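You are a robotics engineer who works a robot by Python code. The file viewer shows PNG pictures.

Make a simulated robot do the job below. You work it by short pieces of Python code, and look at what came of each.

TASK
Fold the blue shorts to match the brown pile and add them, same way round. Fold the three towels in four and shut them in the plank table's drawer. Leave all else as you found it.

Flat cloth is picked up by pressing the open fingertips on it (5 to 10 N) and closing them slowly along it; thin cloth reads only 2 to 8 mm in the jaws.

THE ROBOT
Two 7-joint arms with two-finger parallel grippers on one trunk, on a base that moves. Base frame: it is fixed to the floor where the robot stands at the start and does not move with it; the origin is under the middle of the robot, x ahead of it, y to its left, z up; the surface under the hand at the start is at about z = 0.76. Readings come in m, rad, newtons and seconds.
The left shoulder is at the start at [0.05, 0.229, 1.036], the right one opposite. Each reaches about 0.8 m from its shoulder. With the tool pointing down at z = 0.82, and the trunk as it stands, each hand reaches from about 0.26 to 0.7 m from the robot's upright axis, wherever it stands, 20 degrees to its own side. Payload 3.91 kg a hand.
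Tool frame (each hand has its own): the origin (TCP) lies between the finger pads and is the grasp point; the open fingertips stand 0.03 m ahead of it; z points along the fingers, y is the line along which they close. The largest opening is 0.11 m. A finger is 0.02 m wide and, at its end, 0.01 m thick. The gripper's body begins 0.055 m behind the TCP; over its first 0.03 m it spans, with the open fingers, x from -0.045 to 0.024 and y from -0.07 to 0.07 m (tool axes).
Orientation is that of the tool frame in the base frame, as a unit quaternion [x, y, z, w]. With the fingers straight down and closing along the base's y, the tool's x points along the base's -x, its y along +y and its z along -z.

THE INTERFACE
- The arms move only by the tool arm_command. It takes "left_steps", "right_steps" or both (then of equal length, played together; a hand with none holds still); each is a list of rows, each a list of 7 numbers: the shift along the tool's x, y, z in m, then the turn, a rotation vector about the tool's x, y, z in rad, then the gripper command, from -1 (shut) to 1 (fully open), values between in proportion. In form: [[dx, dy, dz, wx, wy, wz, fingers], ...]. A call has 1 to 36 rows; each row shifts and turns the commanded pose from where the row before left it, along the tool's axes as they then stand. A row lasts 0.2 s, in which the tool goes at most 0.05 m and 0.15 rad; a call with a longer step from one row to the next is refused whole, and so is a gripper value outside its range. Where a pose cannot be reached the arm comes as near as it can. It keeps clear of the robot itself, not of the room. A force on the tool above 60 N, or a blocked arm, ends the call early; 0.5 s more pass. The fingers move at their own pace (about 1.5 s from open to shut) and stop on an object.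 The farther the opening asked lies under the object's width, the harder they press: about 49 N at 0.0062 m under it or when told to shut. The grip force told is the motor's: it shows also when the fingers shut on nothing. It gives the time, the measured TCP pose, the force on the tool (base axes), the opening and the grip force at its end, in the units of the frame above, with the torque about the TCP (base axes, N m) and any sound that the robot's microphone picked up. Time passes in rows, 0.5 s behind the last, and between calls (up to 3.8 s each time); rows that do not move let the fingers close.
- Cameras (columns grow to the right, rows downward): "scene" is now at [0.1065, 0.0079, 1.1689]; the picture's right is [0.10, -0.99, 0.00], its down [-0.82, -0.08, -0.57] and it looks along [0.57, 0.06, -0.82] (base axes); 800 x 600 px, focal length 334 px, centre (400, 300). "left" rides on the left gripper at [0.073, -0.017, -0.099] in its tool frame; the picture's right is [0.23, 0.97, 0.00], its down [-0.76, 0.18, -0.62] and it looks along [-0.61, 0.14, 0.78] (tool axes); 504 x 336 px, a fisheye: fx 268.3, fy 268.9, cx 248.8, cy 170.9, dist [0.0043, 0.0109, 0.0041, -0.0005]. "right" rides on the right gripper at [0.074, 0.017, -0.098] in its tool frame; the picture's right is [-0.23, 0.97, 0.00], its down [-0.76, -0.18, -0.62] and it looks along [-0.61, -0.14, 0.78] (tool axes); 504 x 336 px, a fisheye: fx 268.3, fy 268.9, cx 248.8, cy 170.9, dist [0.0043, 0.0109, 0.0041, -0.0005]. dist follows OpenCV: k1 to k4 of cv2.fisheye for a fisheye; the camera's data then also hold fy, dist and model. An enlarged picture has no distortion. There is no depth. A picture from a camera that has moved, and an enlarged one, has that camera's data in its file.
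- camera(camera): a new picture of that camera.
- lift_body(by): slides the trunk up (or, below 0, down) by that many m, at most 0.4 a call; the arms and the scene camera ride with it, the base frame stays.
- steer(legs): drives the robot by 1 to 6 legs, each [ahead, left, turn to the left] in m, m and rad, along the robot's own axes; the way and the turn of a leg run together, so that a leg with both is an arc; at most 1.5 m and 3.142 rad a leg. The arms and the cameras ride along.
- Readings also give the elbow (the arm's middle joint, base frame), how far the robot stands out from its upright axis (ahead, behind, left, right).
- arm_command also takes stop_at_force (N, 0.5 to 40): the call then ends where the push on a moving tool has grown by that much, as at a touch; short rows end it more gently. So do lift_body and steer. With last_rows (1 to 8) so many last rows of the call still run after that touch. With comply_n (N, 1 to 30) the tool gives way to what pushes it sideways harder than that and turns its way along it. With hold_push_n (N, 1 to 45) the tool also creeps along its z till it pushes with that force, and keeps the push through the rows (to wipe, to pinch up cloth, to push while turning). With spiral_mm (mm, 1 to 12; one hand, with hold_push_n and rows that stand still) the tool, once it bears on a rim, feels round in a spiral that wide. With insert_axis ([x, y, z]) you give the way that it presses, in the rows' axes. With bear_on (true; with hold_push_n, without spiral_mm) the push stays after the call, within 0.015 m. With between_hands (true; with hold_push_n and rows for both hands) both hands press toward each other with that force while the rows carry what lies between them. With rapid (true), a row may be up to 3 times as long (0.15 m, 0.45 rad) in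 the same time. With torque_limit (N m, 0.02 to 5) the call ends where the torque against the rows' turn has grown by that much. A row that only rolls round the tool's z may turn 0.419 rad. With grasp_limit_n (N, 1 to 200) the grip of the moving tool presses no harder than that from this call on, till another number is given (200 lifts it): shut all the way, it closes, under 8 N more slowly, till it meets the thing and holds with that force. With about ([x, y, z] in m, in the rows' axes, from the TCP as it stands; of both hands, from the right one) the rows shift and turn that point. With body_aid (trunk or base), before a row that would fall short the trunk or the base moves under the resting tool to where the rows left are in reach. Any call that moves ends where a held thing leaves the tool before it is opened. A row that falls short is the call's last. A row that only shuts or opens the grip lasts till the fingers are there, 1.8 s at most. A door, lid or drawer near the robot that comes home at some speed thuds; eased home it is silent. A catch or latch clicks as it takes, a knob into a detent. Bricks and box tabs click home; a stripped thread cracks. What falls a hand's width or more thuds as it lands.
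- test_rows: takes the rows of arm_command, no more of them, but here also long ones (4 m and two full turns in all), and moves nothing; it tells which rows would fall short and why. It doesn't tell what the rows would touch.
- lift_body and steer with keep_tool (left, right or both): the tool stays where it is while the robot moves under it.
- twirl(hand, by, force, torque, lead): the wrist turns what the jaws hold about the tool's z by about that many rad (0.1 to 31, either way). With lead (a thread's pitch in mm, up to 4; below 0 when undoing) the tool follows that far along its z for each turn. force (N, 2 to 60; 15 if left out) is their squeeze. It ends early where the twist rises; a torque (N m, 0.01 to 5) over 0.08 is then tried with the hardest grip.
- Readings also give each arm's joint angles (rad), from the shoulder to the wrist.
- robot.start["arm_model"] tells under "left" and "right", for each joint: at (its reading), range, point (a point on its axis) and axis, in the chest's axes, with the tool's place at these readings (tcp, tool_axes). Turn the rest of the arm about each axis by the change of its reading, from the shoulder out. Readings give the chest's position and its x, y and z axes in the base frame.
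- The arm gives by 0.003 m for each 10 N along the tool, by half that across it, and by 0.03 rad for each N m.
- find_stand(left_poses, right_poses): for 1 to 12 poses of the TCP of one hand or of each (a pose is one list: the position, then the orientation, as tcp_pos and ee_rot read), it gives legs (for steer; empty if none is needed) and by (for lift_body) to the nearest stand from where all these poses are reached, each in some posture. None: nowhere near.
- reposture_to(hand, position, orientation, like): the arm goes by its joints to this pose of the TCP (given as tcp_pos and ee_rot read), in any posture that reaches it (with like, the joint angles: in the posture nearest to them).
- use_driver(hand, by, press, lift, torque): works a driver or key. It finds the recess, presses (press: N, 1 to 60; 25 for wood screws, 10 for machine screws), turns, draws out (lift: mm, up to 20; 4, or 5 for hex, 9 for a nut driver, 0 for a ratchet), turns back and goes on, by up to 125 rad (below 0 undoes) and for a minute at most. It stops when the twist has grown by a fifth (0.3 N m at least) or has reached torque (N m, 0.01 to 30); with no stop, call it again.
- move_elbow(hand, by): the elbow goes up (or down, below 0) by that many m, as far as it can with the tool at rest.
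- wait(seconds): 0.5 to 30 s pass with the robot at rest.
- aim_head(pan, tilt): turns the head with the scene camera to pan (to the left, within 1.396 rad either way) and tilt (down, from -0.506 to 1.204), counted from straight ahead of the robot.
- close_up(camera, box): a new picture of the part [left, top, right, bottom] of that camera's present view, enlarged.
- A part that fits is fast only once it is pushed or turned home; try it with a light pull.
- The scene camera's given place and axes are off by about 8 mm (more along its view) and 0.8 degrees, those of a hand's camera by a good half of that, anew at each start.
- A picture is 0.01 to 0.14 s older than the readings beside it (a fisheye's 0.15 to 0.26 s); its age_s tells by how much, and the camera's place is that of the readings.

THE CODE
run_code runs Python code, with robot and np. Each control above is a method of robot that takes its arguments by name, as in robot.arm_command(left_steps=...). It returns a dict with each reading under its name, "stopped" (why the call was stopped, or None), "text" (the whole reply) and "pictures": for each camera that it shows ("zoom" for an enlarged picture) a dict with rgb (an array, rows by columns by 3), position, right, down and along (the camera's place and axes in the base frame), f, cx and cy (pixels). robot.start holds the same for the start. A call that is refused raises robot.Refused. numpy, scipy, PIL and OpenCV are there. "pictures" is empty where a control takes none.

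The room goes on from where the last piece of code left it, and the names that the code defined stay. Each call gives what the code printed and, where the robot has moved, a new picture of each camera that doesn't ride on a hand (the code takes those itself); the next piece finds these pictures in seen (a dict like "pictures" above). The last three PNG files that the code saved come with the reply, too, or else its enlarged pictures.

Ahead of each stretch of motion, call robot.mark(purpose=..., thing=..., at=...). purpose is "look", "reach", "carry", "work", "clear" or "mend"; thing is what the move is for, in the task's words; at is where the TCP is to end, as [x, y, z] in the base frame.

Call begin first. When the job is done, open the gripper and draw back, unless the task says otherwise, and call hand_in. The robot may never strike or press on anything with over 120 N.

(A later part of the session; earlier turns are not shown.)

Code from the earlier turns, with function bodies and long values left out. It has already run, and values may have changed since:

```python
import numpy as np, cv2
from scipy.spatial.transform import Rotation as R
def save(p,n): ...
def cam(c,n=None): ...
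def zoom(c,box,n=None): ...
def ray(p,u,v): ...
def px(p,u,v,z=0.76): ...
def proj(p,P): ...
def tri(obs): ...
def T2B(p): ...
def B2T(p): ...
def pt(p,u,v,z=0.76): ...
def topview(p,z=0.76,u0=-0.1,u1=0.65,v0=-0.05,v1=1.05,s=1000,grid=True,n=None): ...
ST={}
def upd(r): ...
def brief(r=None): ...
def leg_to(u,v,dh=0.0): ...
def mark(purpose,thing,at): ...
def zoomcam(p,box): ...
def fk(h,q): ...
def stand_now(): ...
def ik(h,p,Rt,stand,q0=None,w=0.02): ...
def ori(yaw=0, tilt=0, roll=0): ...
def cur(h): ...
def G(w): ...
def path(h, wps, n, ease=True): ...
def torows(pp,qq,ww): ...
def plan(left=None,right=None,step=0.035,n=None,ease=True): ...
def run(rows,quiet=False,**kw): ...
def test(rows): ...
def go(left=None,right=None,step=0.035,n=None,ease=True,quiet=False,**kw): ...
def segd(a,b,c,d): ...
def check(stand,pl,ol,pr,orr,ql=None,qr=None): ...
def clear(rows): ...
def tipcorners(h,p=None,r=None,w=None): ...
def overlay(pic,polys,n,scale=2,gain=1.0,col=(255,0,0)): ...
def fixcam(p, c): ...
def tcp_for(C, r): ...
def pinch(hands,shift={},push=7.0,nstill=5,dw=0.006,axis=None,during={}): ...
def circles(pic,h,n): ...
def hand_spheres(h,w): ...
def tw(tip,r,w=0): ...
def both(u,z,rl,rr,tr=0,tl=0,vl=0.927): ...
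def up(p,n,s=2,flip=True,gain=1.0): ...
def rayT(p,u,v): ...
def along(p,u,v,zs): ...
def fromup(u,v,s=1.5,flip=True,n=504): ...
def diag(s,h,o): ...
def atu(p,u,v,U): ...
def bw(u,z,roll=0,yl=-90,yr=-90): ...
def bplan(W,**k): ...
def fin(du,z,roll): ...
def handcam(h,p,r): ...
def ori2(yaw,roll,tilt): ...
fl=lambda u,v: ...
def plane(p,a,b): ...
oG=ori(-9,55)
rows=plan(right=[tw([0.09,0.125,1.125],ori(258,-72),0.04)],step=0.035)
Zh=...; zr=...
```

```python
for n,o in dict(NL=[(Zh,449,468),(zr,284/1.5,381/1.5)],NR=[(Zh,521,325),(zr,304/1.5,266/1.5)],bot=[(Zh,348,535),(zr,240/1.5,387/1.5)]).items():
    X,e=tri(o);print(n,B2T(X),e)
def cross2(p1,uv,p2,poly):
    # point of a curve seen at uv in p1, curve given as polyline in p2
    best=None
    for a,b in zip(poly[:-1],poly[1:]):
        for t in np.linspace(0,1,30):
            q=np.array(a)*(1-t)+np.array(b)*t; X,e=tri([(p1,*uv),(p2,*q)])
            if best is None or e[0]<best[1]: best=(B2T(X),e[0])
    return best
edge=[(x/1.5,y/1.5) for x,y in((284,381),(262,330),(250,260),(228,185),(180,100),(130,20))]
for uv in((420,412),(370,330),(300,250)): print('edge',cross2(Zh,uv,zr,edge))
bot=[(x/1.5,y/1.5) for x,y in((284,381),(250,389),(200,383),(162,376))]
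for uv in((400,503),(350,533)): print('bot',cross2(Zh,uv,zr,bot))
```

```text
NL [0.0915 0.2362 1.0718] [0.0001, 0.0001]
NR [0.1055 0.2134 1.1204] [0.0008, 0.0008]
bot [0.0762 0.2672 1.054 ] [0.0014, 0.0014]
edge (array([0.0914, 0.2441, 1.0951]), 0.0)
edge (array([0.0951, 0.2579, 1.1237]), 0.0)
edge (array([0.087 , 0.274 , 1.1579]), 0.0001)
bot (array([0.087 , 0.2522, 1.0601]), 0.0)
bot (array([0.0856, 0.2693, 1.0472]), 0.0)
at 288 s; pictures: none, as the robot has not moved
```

```python
far=[(x/1.5,y/1.5) for x,y in((265,315),(300,293),(350,270),(380,238))]
for uv in((422,410),(440,365),(462,310)): print('far',cross2(Zh,uv,zr,far))
oR=ori(268,-80); f=oR.apply([0,0,1])
NL=np.array([0.0915,0.2362,1.0718]); tip=NL+0.025*f+[-0.002,0,0.006]; print(tip)
rows=plan(right=[tw(tip-0.075*f+[0,0,0.005],oR,0.03),tw(tip-0.04*f,oR,0.026)],step=0.025);clear(rows)
if 'every row' in test(rows):
    run(rows)
    Zh=fixcam(zoom('scene',[280,240,440,360],'a.png'),'scene');zr=fixcam(zoom('right',[170,0,350,180]),'right');up(zr,'c.png',s=1.5,flip=False)
```

```text
far (array([0.0954, 0.2441, 1.0926]), 0.0)
far (array([0.1117, 0.24  , 1.0978]), 0.0)
far (array([0.1292, 0.2344, 1.1067]), 0.0001)
[0.0904 0.2608 1.0735]
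right {} lowest tip 1.071
test 5 rows: every row is in reach
  >> ["right joints allow a turn about the tool's z of: [5.411, -1.745]"]
t 289.8 stopped None base [-0.4252  0.1677] -0.001 chest z 1.2734 out [0.57, 0.3, 0.43, 0.44]
  left [0.0894 0.3099 1.1995] z [-0.    0.01 -1.  ] y [-0.99 -0.17  0.  ] w 0.0067 g 38.8 F [ 0.5 -0.1 -0.1] elb [-0.11  0.53  1.36]
  right [0.0879 0.1924 1.0854] z [ 0.03  0.98 -0.18] y [ 1.   -0.03 -0.  ] w 0.0274 g 0.1 F [-0.4 -0.7 -1.7] elb [-0.14 -0.2   1.14]
at 290 s; pictures: scene, a.png, c.png
```

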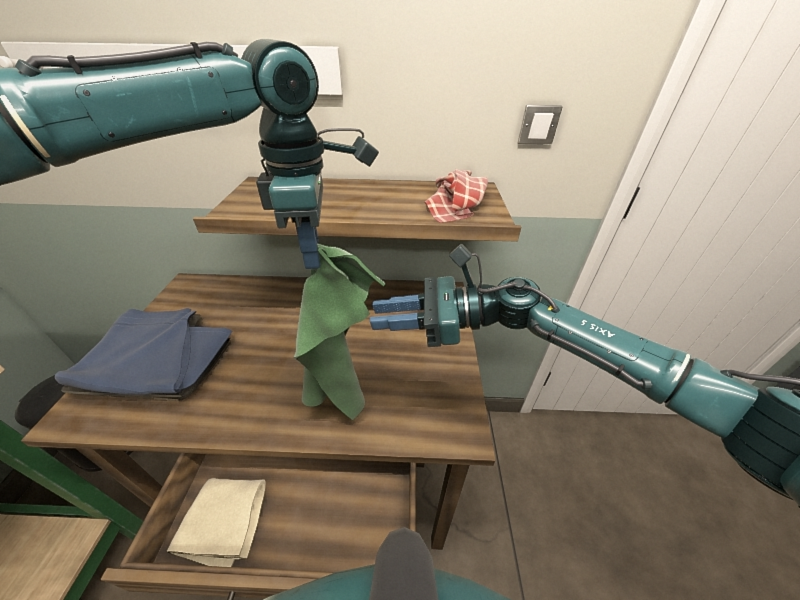

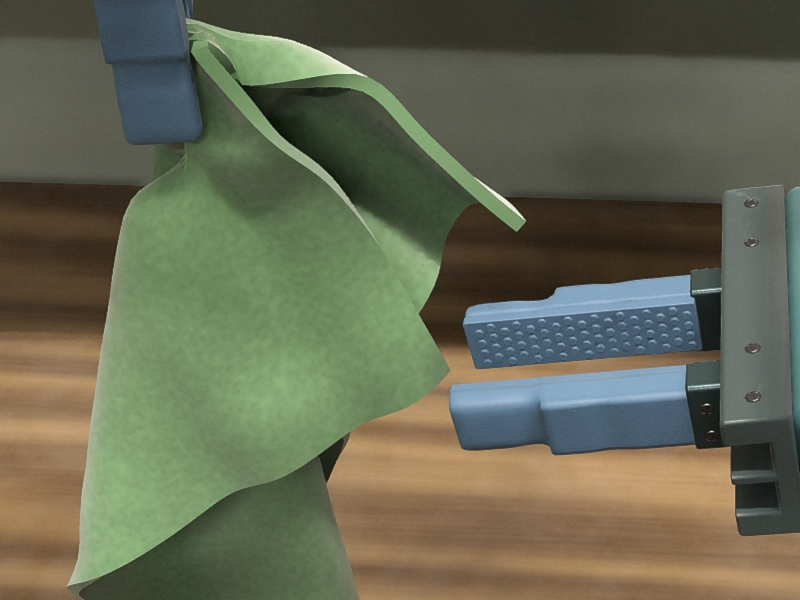

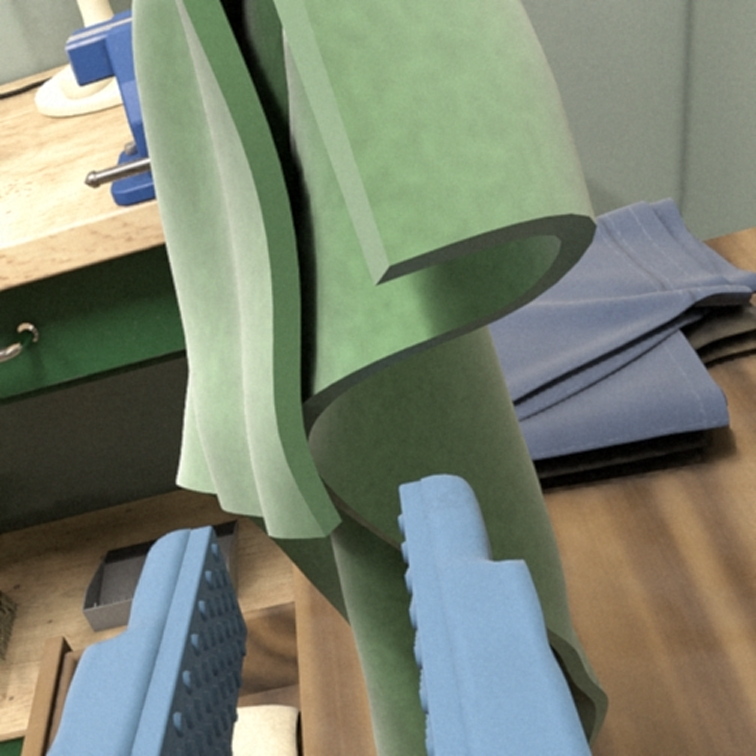

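```python
rows=plan(right=[tw(tip+[-0.002,-0.002,0.0],oR,0.025)],step=0.014)
rows['right_steps']+=[[0,0,0,0,0,0,-1]]
run(rows)
Zh=fixcam(zoom('scene',[280,240,440,360],'a.png'),'scene');zr=fixcam(zoom('right',[170,0,350,180]),'right');up(zr,'c.png',s=1.5,flip=False)
```

```text
>> ["right joints allow a turn about the tool's z of: [5.411, -1.745]"]
t 291.9 stopped None base [-0.4252  0.1678] -0.001 chest z 1.2734 out [0.57, 0.3, 0.43, 0.41]
  left [0.0895 0.3102 1.1994] z [-0.  0. -1.] y [-0.99 -0.17  0.  ] w 0.0067 g 38.8 F [ 0.4 -0.3 -0.4] elb [-0.11  0.53  1.36]
  right [0.0871 0.2286 1.0784] z [ 0.04  0.98 -0.18] y [ 1.   -0.04  0.  ] w 0.0042 g 49.4 F [-0.2 -0.6 -1.9] elb [-0.13 -0.18  1.13]
at 294 s; pictures: scene, a.png, c.png
```

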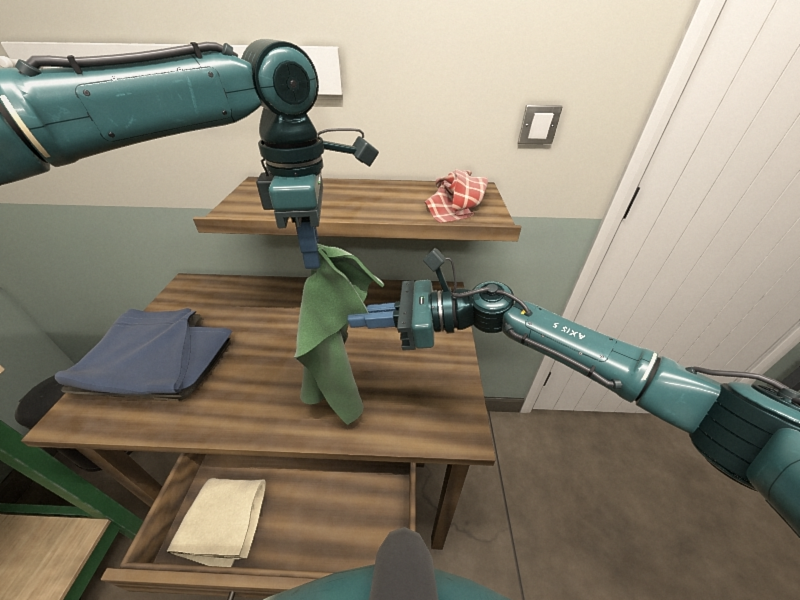

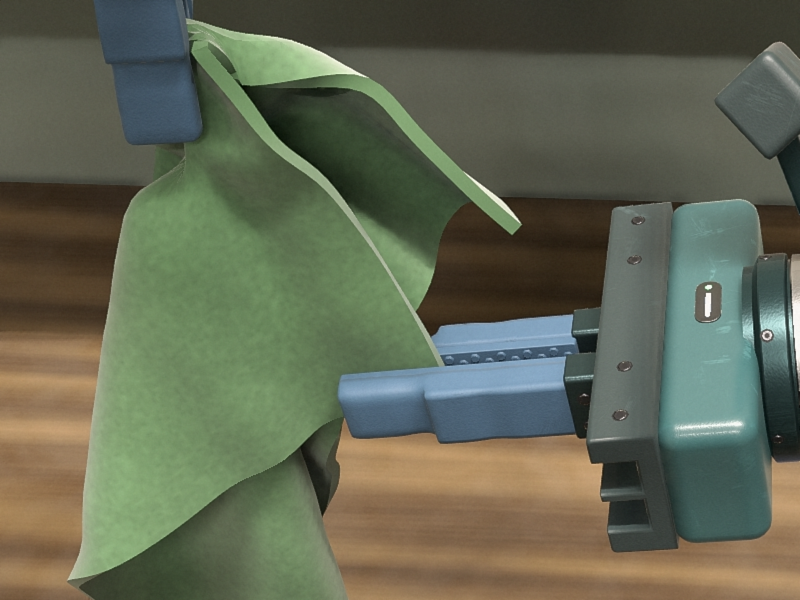

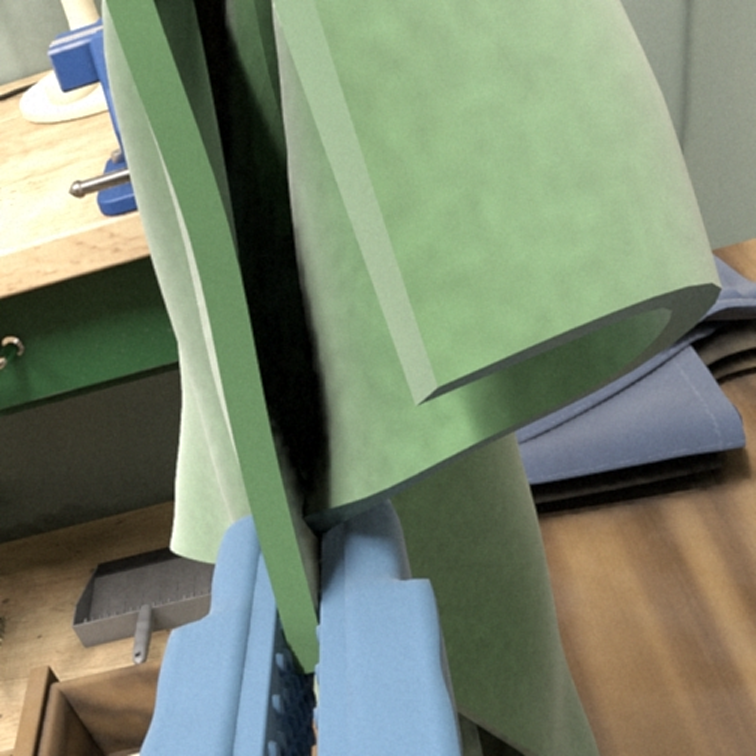

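```python
mark('work','green towel, hang from its corner',[0.09,0.19,1.27])
r1=plan(right=[tw([0.088,0.225,1.13],ori(268,-70)),tw([0.09,0.21,1.235],ori(268,-52))],left=[tw([0.09,0.315,1.19],ori(95,-8))],step=0.03);clear(r1)
if 'every row' in test(r1):
    run(r1)
    zoom('scene',[220,170,480,420],'a.png')
    p,r=cur('left')
    mark('reach','green towel, second corner',[0.09,0.27,1.0])
    r2=plan(left=[(p+[0,0.012,0.012],r,0.04),(p+[0,0.07,0.02],ori(75,-10),0.045),tw([0.07,0.42,1.08],ori(-15,0),0.045),tw([0.08,0.37,1.01],ori(-85,66),0.045)],
            right=[tw([0.09,0.205,1.24],ori(268,-48)),tw([0.09,0.19,1.25],ori(270,-15))],step=0.042)
    r2['left_steps']=[[0,0,0,0,0,0,G(0.03)]]+[x[:6]+[max(x[6],G(0.03))] for x in r2['left_steps']];r2['right_steps']=[[0,0,0,0,0,0,-1]]+r2['right_steps']
    clear(r2)
    if 'every row' in test(r2):
        run(r2)
        brief(robot.wait(seconds=1.0))
        Zh=fixcam(zoom('scene',[260,190,560,440],'a.png'),'scene');L11=fixcam(cam('left'),'left');up(L11,'b.png',s=1.5);R11=fixcam(cam('right'),'right');up(R11,'c.png',s=1.5,flip=False)
```

```text
left {} lowest tip 1.171
right {} lowest tip 1.078
test 7 rows: every row is in reach
  >> ["left joints allow a turn about the tool's z of: [5.585, -0.524]", "right joints allow a turn about the tool's z of: [4.538, -2.443]"]
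t 295.8 stopped None base [-0.4252  0.1677] -0.001 chest z 1.273 out [0.57, 0.3, 0.45, 0.42]
  left [0.0896 0.3178 1.2239] z [ 0.02 -0.16 -0.99] y [-1.   -0.09 -0.  ] w 0.0067 g 38.6 F [ 0.4 -5.7  4.5] elb [-0.12  0.56  1.36]
  right [0.0885 0.1886 1.2514] z [ 0.03  0.78 -0.62] y [ 1.   -0.03  0.  ] w 0.004 g 48.9 F [-0.3  5.8 -7.2] elb [-0.1  -0.19  1.33]
left {} lowest tip 1.001
right {} lowest tip 1.225
test 31 rows: every row is in reach
  >> ["left joints allow a turn about the tool's z of: [1.571, -4.712]", "right joints allow a turn about the tool's z of: [4.014, -2.443]"]
t 304.4 stopped None base [-0.4252  0.1677] -0.001 chest z 1.2723 out [0.57, 0.3, 0.54, 0.33]
  left [0.0771 0.402  1.0196] z [ 0.08 -0.9  -0.42] y [ 1.    0.08 -0.  ] w 0.0445 g 0.1 F [0.4 0.4 0.3] elb [-0.22  0.65  1.18]
  right [0.0914 0.1806 1.2811] z [ 0.    0.27 -0.96] y [ 1. -0.  0.] w 0.004 g 49.3 F [-0.7 -1.2 -1.2] elb [-0.1  -0.1   1.41]
t 305.8 stopped None base [-0.4252  0.1677] -0.001 chest z 1.2722 out [0.57, 0.3, 0.54, 0.33]
  left [0.0772 0.4025 1.0195] z [ 0.08 -0.9  -0.42] y [ 1.    0.09 -0.  ] w 0.0445 g 0.0 F [0.4 0.6 0.5] elb [-0.22  0.65  1.18]
  right [0.0914 0.1804 1.2812] z [ 0.    0.27 -0.96] y [ 1. -0.  0.] w 0.004 g 49.2 F [-0.3 -1.1 -1.5] elb [-0.1  -0.1   1.41]
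at 306 s; pictures: scene, a.png, b.png, c.png
```

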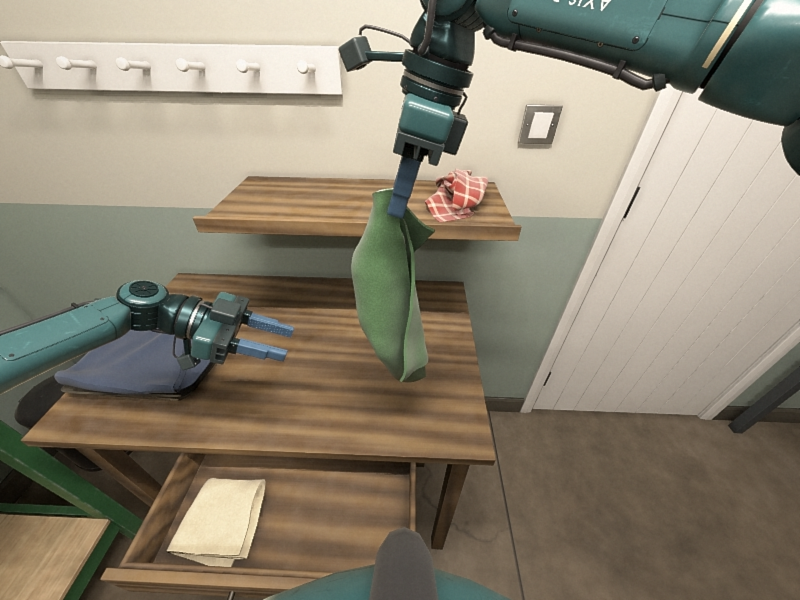

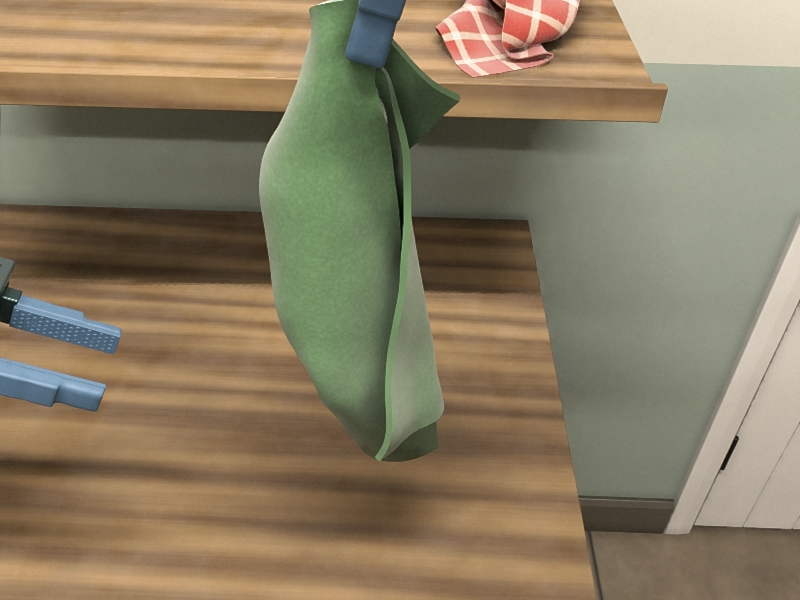

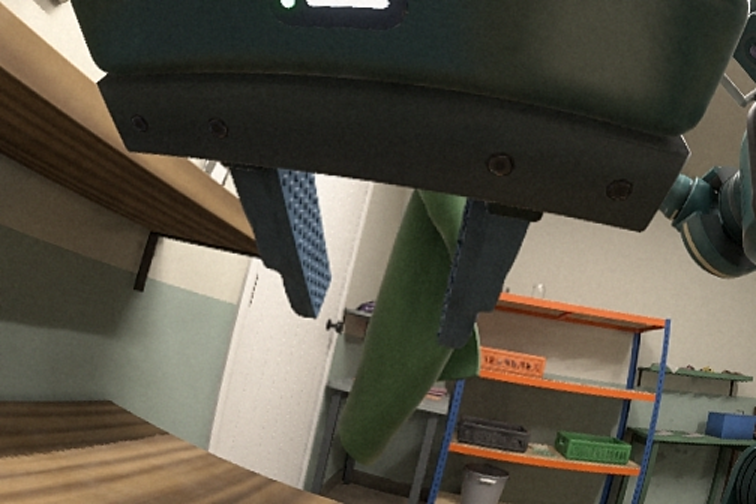

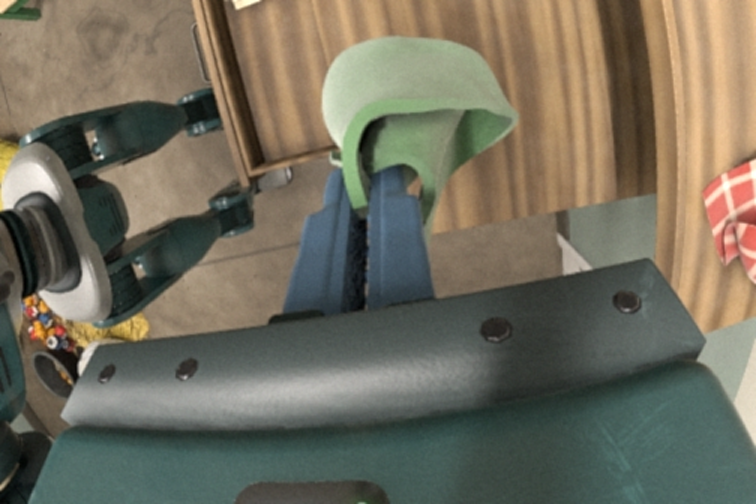

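```python
Zt=fixcam(zoom('scene',[340,160,474,260],'a.png'),'scene');zr=fixcam(zoom('right',[190,0,370,180]),'right');up(zr,'b.png',s=1.5,flip=False)
zl=fixcam(zoom('left',[150,10,320,210]),'left');up(zl,'c.png',s=1.5)
```

```text
at 306 s; pictures: a.png, b.png, c.png
```

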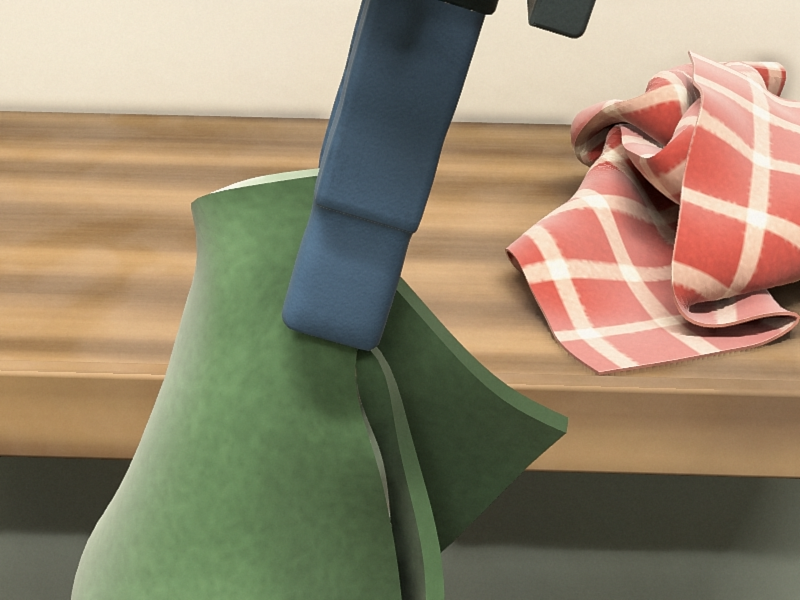

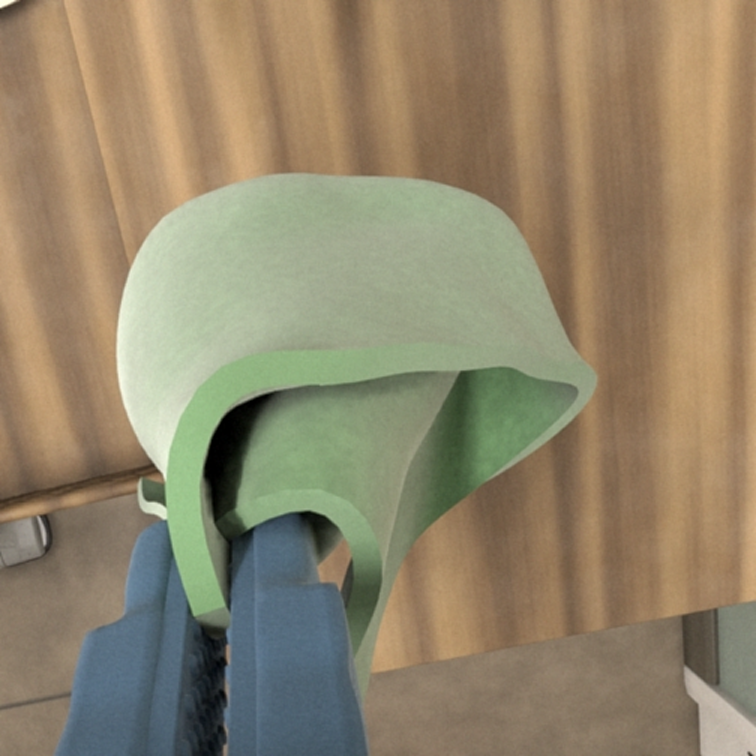

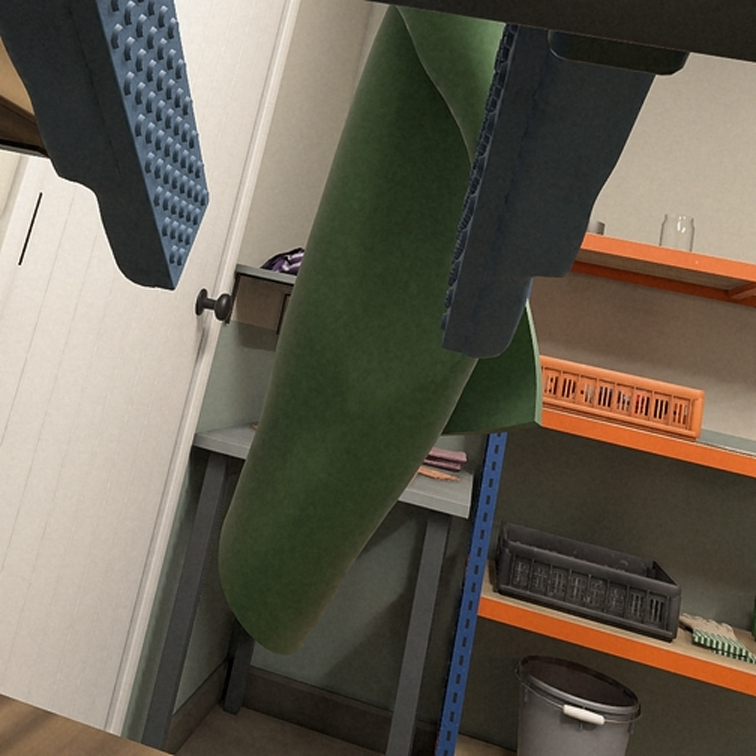

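```python
X,e=tri([(Zh,379,459),(zl,*fromup(538,426)),(zr,141/1.5,490/1.5)]);print('FR',B2T(X),e)
for U_ in(0.10,0.115,0.13):print(atu(Zt,567,425,U_))
p,r=cur('right');NRt=r.inv().apply(atu(Zt,567,425,0.115)-p)
oRn=ori(130,-12);pR=np.array([0.11,0.19,1.22]);NRp=pR+oRn.apply(NRt);print('pred',NRp)
mark('reach','green towel, second corner',list(NRp))
oL=ori(-52,72);f=oL.apply([0,0,1])
rows=plan(right=[([0.10,0.185,1.25],ori(200,-13),0),(pR,oRn,0)],left=[tw([0.03,0.35,1.10],ori(-70,70),0.042),tw(NRp-0.075*f,oL,0.04)],step=0.045);clear(rows)
if 'every row' in test(rows):
    run(rows)
    brief(robot.wait(seconds=1.0))
    Zt=fixcam(zoom('scene',[290,190,450,310],'a.png'),'scene');zl=fixcam(zoom('left',[150,10,350,220]),'left');up(zl,'c.png',s=1.5)
```

```text
FR [0.0272 0.1739 0.9838] [0.0088, 0.0019, 0.009]
[0.1    0.1425 1.2157]
[0.115  0.1413 1.2078]
[0.13   0.1402 1.1999]
pred [0.064  0.2084 1.1493]
left {} lowest tip 1.004
right {} lowest tip 1.189
test 21 rows: every row is in reach
  >> ["left joints allow a turn about the tool's z of: [5.236, -3.491]", "right joints allow a turn about the tool's z of: [1.396, -4.887]"]
t 310.3 stopped None base [-0.4252  0.1678] -0.001 chest z 1.2728 out [0.58, 0.3, 0.58, 0.3]
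  left [0.0022 0.2875 1.1815] z [ 0.58 -0.75 -0.31] y [ 0.79  0.61 -0.  ] w 0.0415 g 0.2 F [0.5 0.3 0. ] elb [-0.26  0.69  1.24]
  right [0.1095 0.1896 1.2196] z [ 0.13 -0.16 -0.98] y [-0.76 -0.65  0.  ] w 0.0037 g 49.0 F [ 0.  -0.6 -0.7] elb [-0.12 -0.    1.44]
t 311.7 stopped None base [-0.4252  0.1677] -0.001 chest z 1.2728 out [0.58, 0.3, 0.58, 0.3]
  left [0.0021 0.2877 1.1815] z [ 0.58 -0.75 -0.3 ] y [ 0.79  0.61 -0.  ] w 0.0415 g 0.1 F [0.3 0.6 0.4] elb [-0.26  0.69  1.24]
  right [0.1094 0.1892 1.2201] z [ 0.13 -0.16 -0.98] y [-0.76 -0.65  0.  ] w 0.0037 g 49.2 F [ 0.2 -0.5 -0.5] elb [-0.12 -0.    1.44]
at 312 s; pictures: scene, a.png, c.png
```

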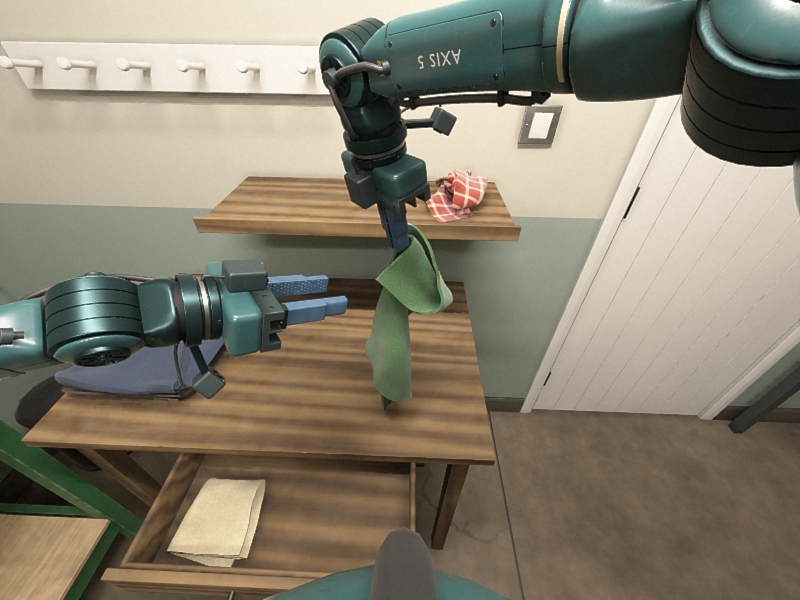

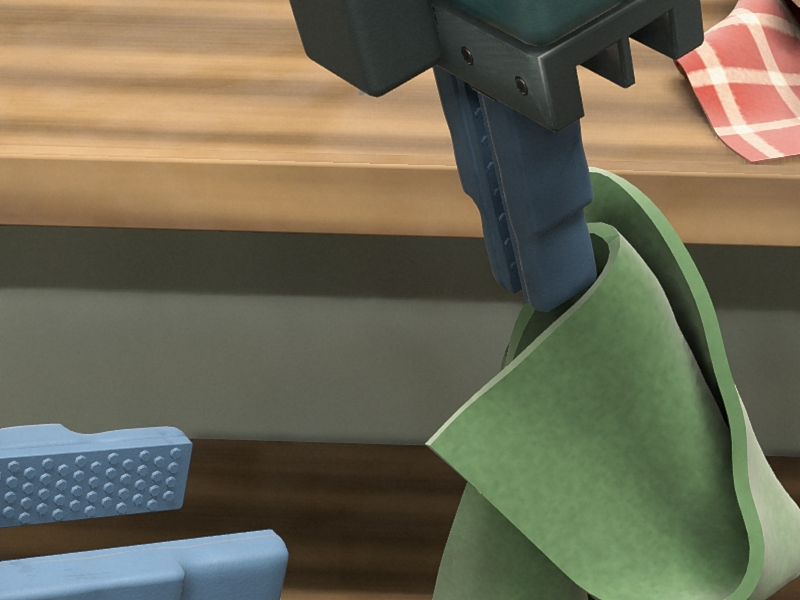

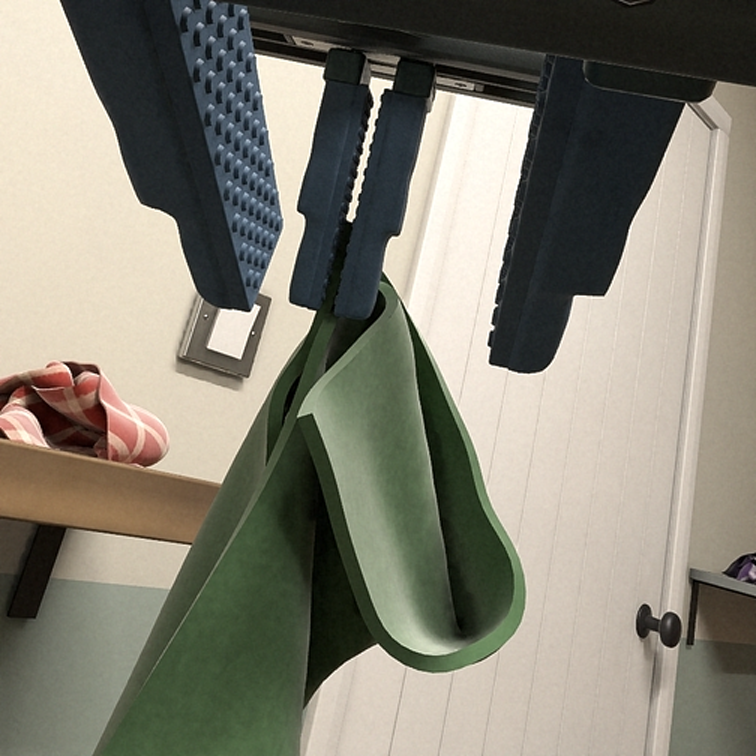

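```python
X,e=tri([(Zt,428,444),(zl,*fromup(305,415))]);NR=B2T(X);print(NR,e)
upe=[fromup(*q) for q in((305,415),(335,372),(365,335),(390,305),(385,283))]
loe=[fromup(*q) for q in((305,415),(325,480),(350,560),(380,630),(430,668))]
a=cross2(Zt,(505,372),zl,upe);b=cross2(Zt,(500,515),zl,loe);print(a,b,cross2(Zt,(585,298),zl,upe),cross2(Zt,(580,592),zl,loe))
e1=(a[0]-NR)/np.linalg.norm(a[0]-NR);e2=(b[0]-NR)/np.linalg.norm(b[0]-NR);n=np.cross(e1,e2);print('side',e1,'near',e2,'n',n/np.linalg.norm(n),'bis',(e1+e2)/np.linalg.norm(e1+e2))
```

```text
[0.077  0.2225 1.1517] [0.0002, 0.0002]
(array([0.0924, 0.2014, 1.1662]), 0.0) (array([0.0761, 0.2022, 1.1274]), 0.0) (array([0.105 , 0.1793, 1.1835]), 0.0) (array([0.0704, 0.1784, 1.1037]), 0.0)
side [ 0.5156 -0.7055  0.4862] near [-0.0299 -0.64   -0.7678] n [ 0.8545  0.3821 -0.3518] bis [ 0.3332 -0.9229 -0.1931]
at 312 s; pictures: none, as the robot has not moved
```

```python
oL=ori(-67,82)*R.from_euler('z',12,degrees=True);f=oL.apply([0,0,1]);print(oL.apply([0,1,0]))
bis=(e1+e2)/np.linalg.norm(e1+e2);tip=NR+0.026*bis
rows=plan(left=[tw(tip-0.045*f,oL,0.036),tw(tip,oL,0.034)],step=0.02)
rows['left_steps']+=[[0,0,0,0,0,0,-1]]
if 'every row' in test(rows):
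    run(rows)
    Zt=fixcam(zoom('scene',[320,200,480,320],'a.png'),'scene');zl=fixcam(zoom('left',[150,10,350,220]),'left');up(zl,'c.png',s=1.5)
```

```text
[0.9117 0.3556 0.2059]
test 10 rows: every row is in reach
  >> ["left joints allow a turn about the tool's z of: [2.094, -4.712]"]
t 315.4 stopped None base [-0.4252  0.1677] -0.001 chest z 1.2733 out [0.58, 0.3, 0.53, 0.3]
  left [0.0739 0.2258 1.151 ] z [ 0.39 -0.91 -0.15] y [0.91 0.36 0.21] w 0.0027 g 49.0 F [0.  0.2 0.4] elb [-0.19  0.63  1.17]
  right [0.1094 0.1893 1.2201] z [ 0.13 -0.16 -0.98] y [-0.76 -0.65  0.  ] w 0.0037 g 48.8 F [-0.1 -0.9 -0.1] elb [-0.12 -0.    1.44]
at 317 s; pictures: scene, a.png, c.png
```

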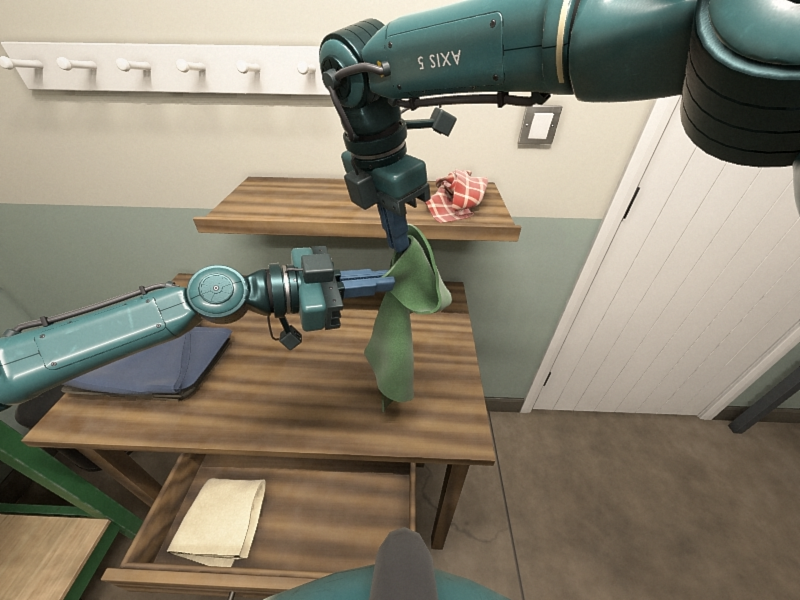

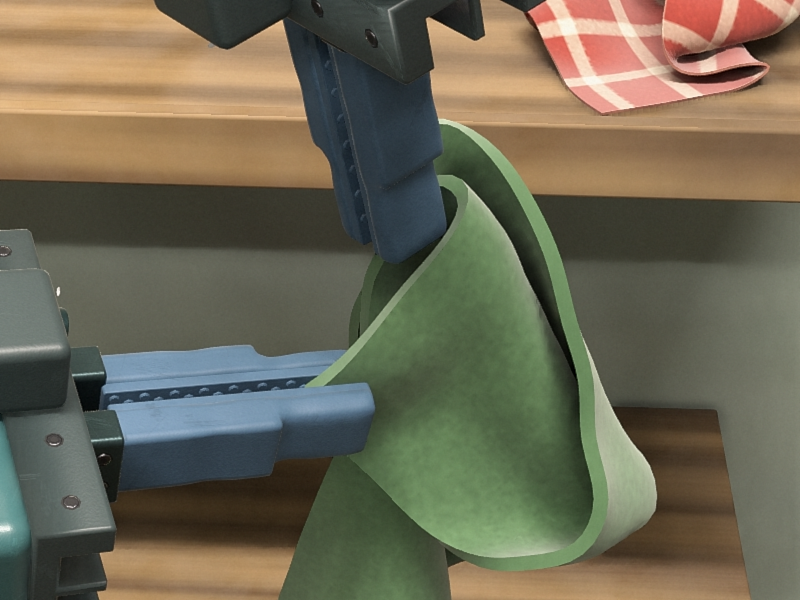

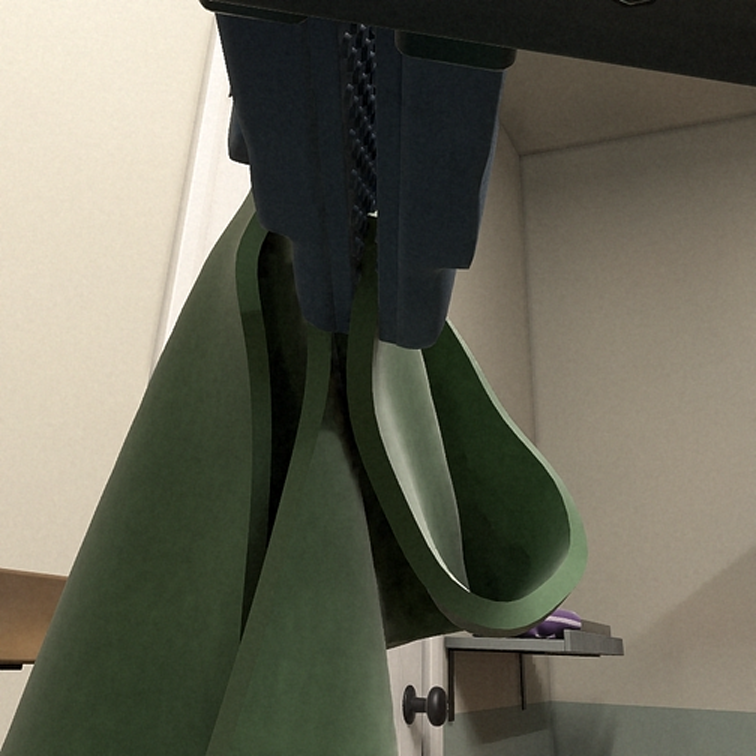

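```python
mark('mend','green towel, free the caught layer',[0.068,0.245,1.09])
run({'right_steps':[[0,0,0,0,0,0,-1]]*2},grasp_limit_n=3)
if ST['right_gripper_force']<10:
    p,r=cur('left')
    rows=plan(left=[(p+[-0.008,0.02,-0.062],r,0)],n=6,ease=False)
    run(rows,stop_at_force=12)
Zt=fixcam(zoom('scene',[300,200,500,350],'a.png'),'scene');zl=fixcam(zoom('left',[150,10,350,220]),'left');up(zl,'c.png',s=1.5);zr=fixcam(zoom('right',[170,0,370,190]),'right');up(zr,'b.png',s=1.5,flip=False)
```

```text
>> ["right joints allow a turn about the tool's z of: [1.396, -4.887]"]
t 318.1 stopped None base [-0.4252  0.1677] -0.001 chest z 1.2733 out [0.58, 0.3, 0.53, 0.3]
  left [0.0739 0.2258 1.1509] z [ 0.39 -0.91 -0.15] y [0.91 0.36 0.21] w 0.0027 g 48.7 F [0.3 0.4 0.2] elb [-0.19  0.63  1.17]
  right [0.1096 0.1893 1.2198] z [ 0.13 -0.16 -0.98] y [-0.76 -0.64  0.  ] w 0.0053 g 6.6 F [ 0.2 -0.6 -0.3] elb [-0.12 -0.    1.44]
  >> ["left joints allow a turn about the tool's z of: [1.92, -4.712]", "stopped in row 4 (left hand): the force on the tool changed by as much as was asked; the commanded pose now lies on the row's line, as far along as the tool got"]
t 320.7 stopped stopped in row 4 (left hand): the force on the tool changed by as much as was asked; the commanded pose now lies on the row's line, as far along as the tool got base [-0.4252  0.1677] -0.001 chest z 1.2729 out [0.58, 0.3, 0.53, 0.3]
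  left [0.0718 0.2336 1.1249] z [ 0.4  -0.91 -0.13] y [0.91 0.37 0.21] w 0.0027 g 49.4 F [ 1.9 -1.8  3. ] elb [-0.21  0.63  1.15]
  right [0.107  0.1928 1.2145] z [ 0.13 -0.15 -0.98] y [-0.76 -0.65 -0.  ] w 0.0053 g 6.5 F [-1.6  1.9 -3.8] elb [-0.12 -0.    1.43]
at 323 s; pictures: scene, a.png, c.png, b.png
```

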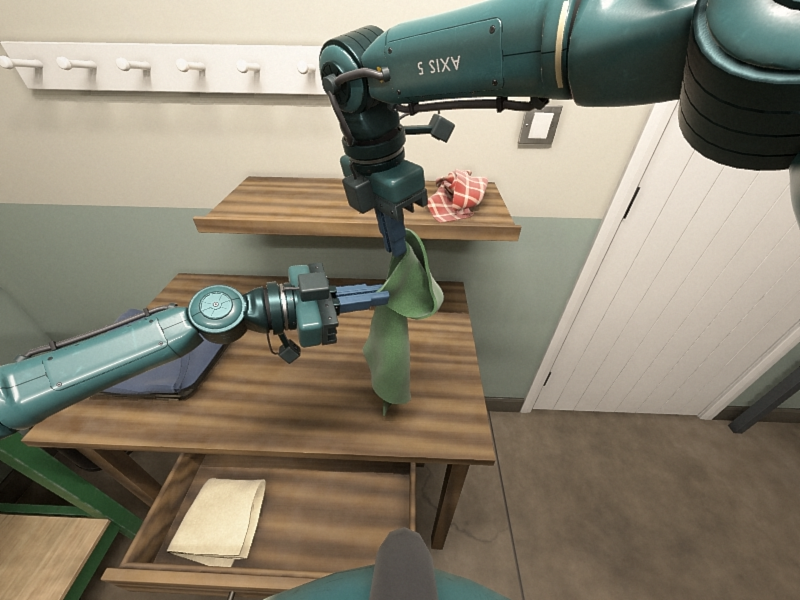

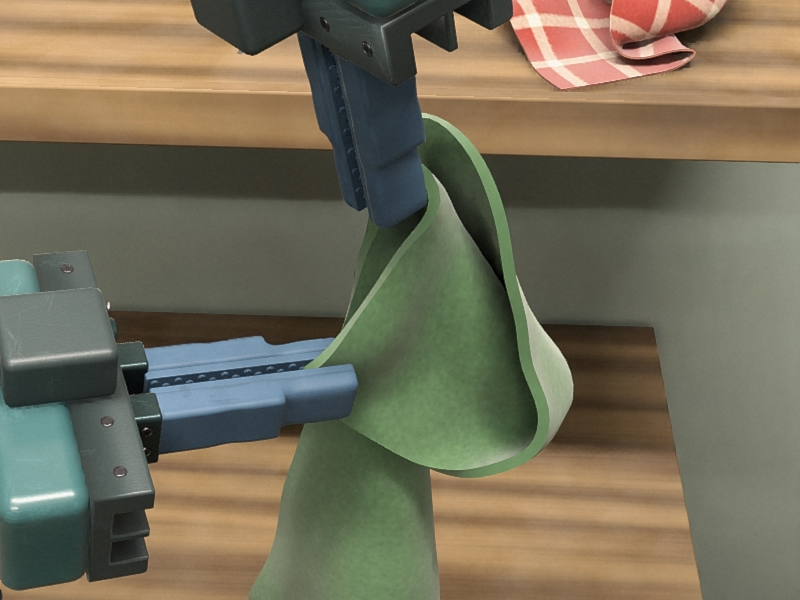

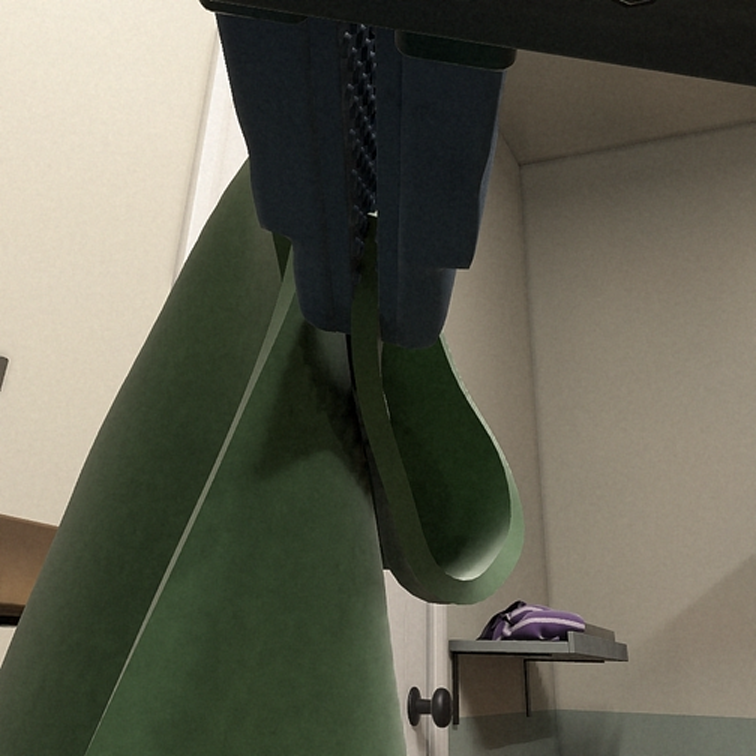

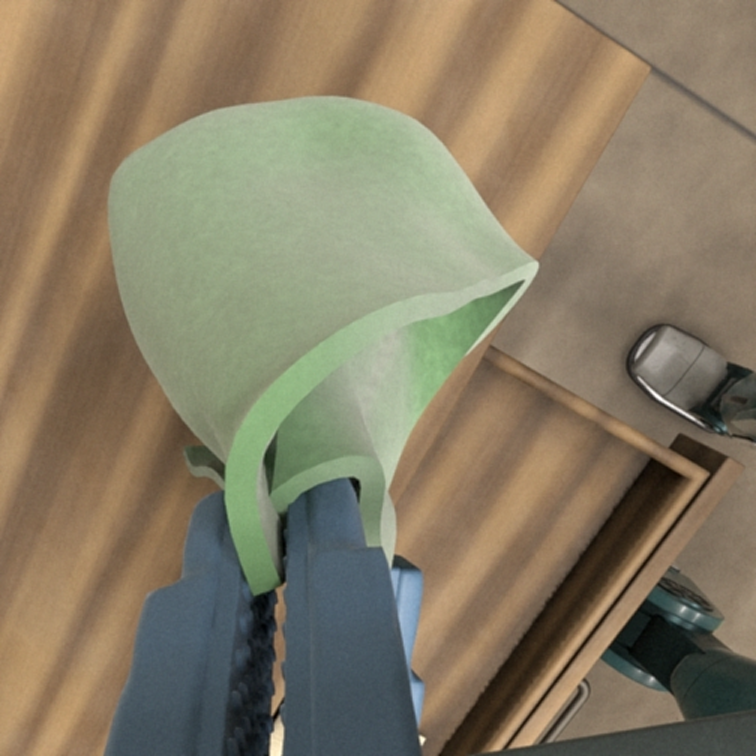

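```python
run({'right_steps':[[0,0,0,0,0,0,-1]]*2},grasp_limit_n=1)
p,r=cur('left')
rows=plan(left=[(p+[0.0,-0.006,-0.04],r,0)],n=5,ease=False)
run(rows,stop_at_force=22)
Zt=fixcam(zoom('scene',[300,200,500,350],'a.png'),'scene');zl=fixcam(zoom('left',[150,10,350,220]),'left');up(zl,'c.png',s=1.5);zr=fixcam(zoom('right',[170,0,370,190]),'right');up(zr,'b.png',s=1.5,flip=False)
```

```text
>> ["right joints allow a turn about the tool's z of: [1.396, -4.887]"]
t 324.7 stopped None base [-0.4252  0.1677] -0.001 chest z 1.2728 out [0.58, 0.3, 0.53, 0.3]
  left [0.0711 0.234  1.1253] z [ 0.39 -0.91 -0.14] y [0.91 0.36 0.21] w 0.0027 g 48.8 F [ 1.8 -1.8  3.5] elb [-0.21  0.63  1.15]
  right [0.1065 0.1928 1.2145] z [ 0.12 -0.15 -0.98] y [-0.76 -0.65  0.  ] w 0.0056 g 4.7 F [-1.1  1.8 -3.4] elb [-0.12 -0.    1.43]
  >> ["left joints allow a turn about the tool's z of: [1.92, -4.887]"]
t 327.1 stopped None base [-0.4252  0.1677] -0.001 chest z 1.2729 out [0.58, 0.3, 0.52, 0.3]
  left [0.0744 0.2263 1.0965] z [ 0.4  -0.91 -0.11] y [0.9  0.37 0.21] w 0.0027 g 48.2 F [ 6.9 -6.2 21.5] elb [-0.21  0.62  1.12]
  right [0.1037 0.1951 1.2047] z [ 0.11 -0.13 -0.99] y [-0.76 -0.65 -0.  ] w 0.0056 g 4.5 F [ -6.    6.1 -22. ] elb [-0.11 -0.01  1.43]
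at 329 s; pictures: scene, a.png, c.png, b.png
```

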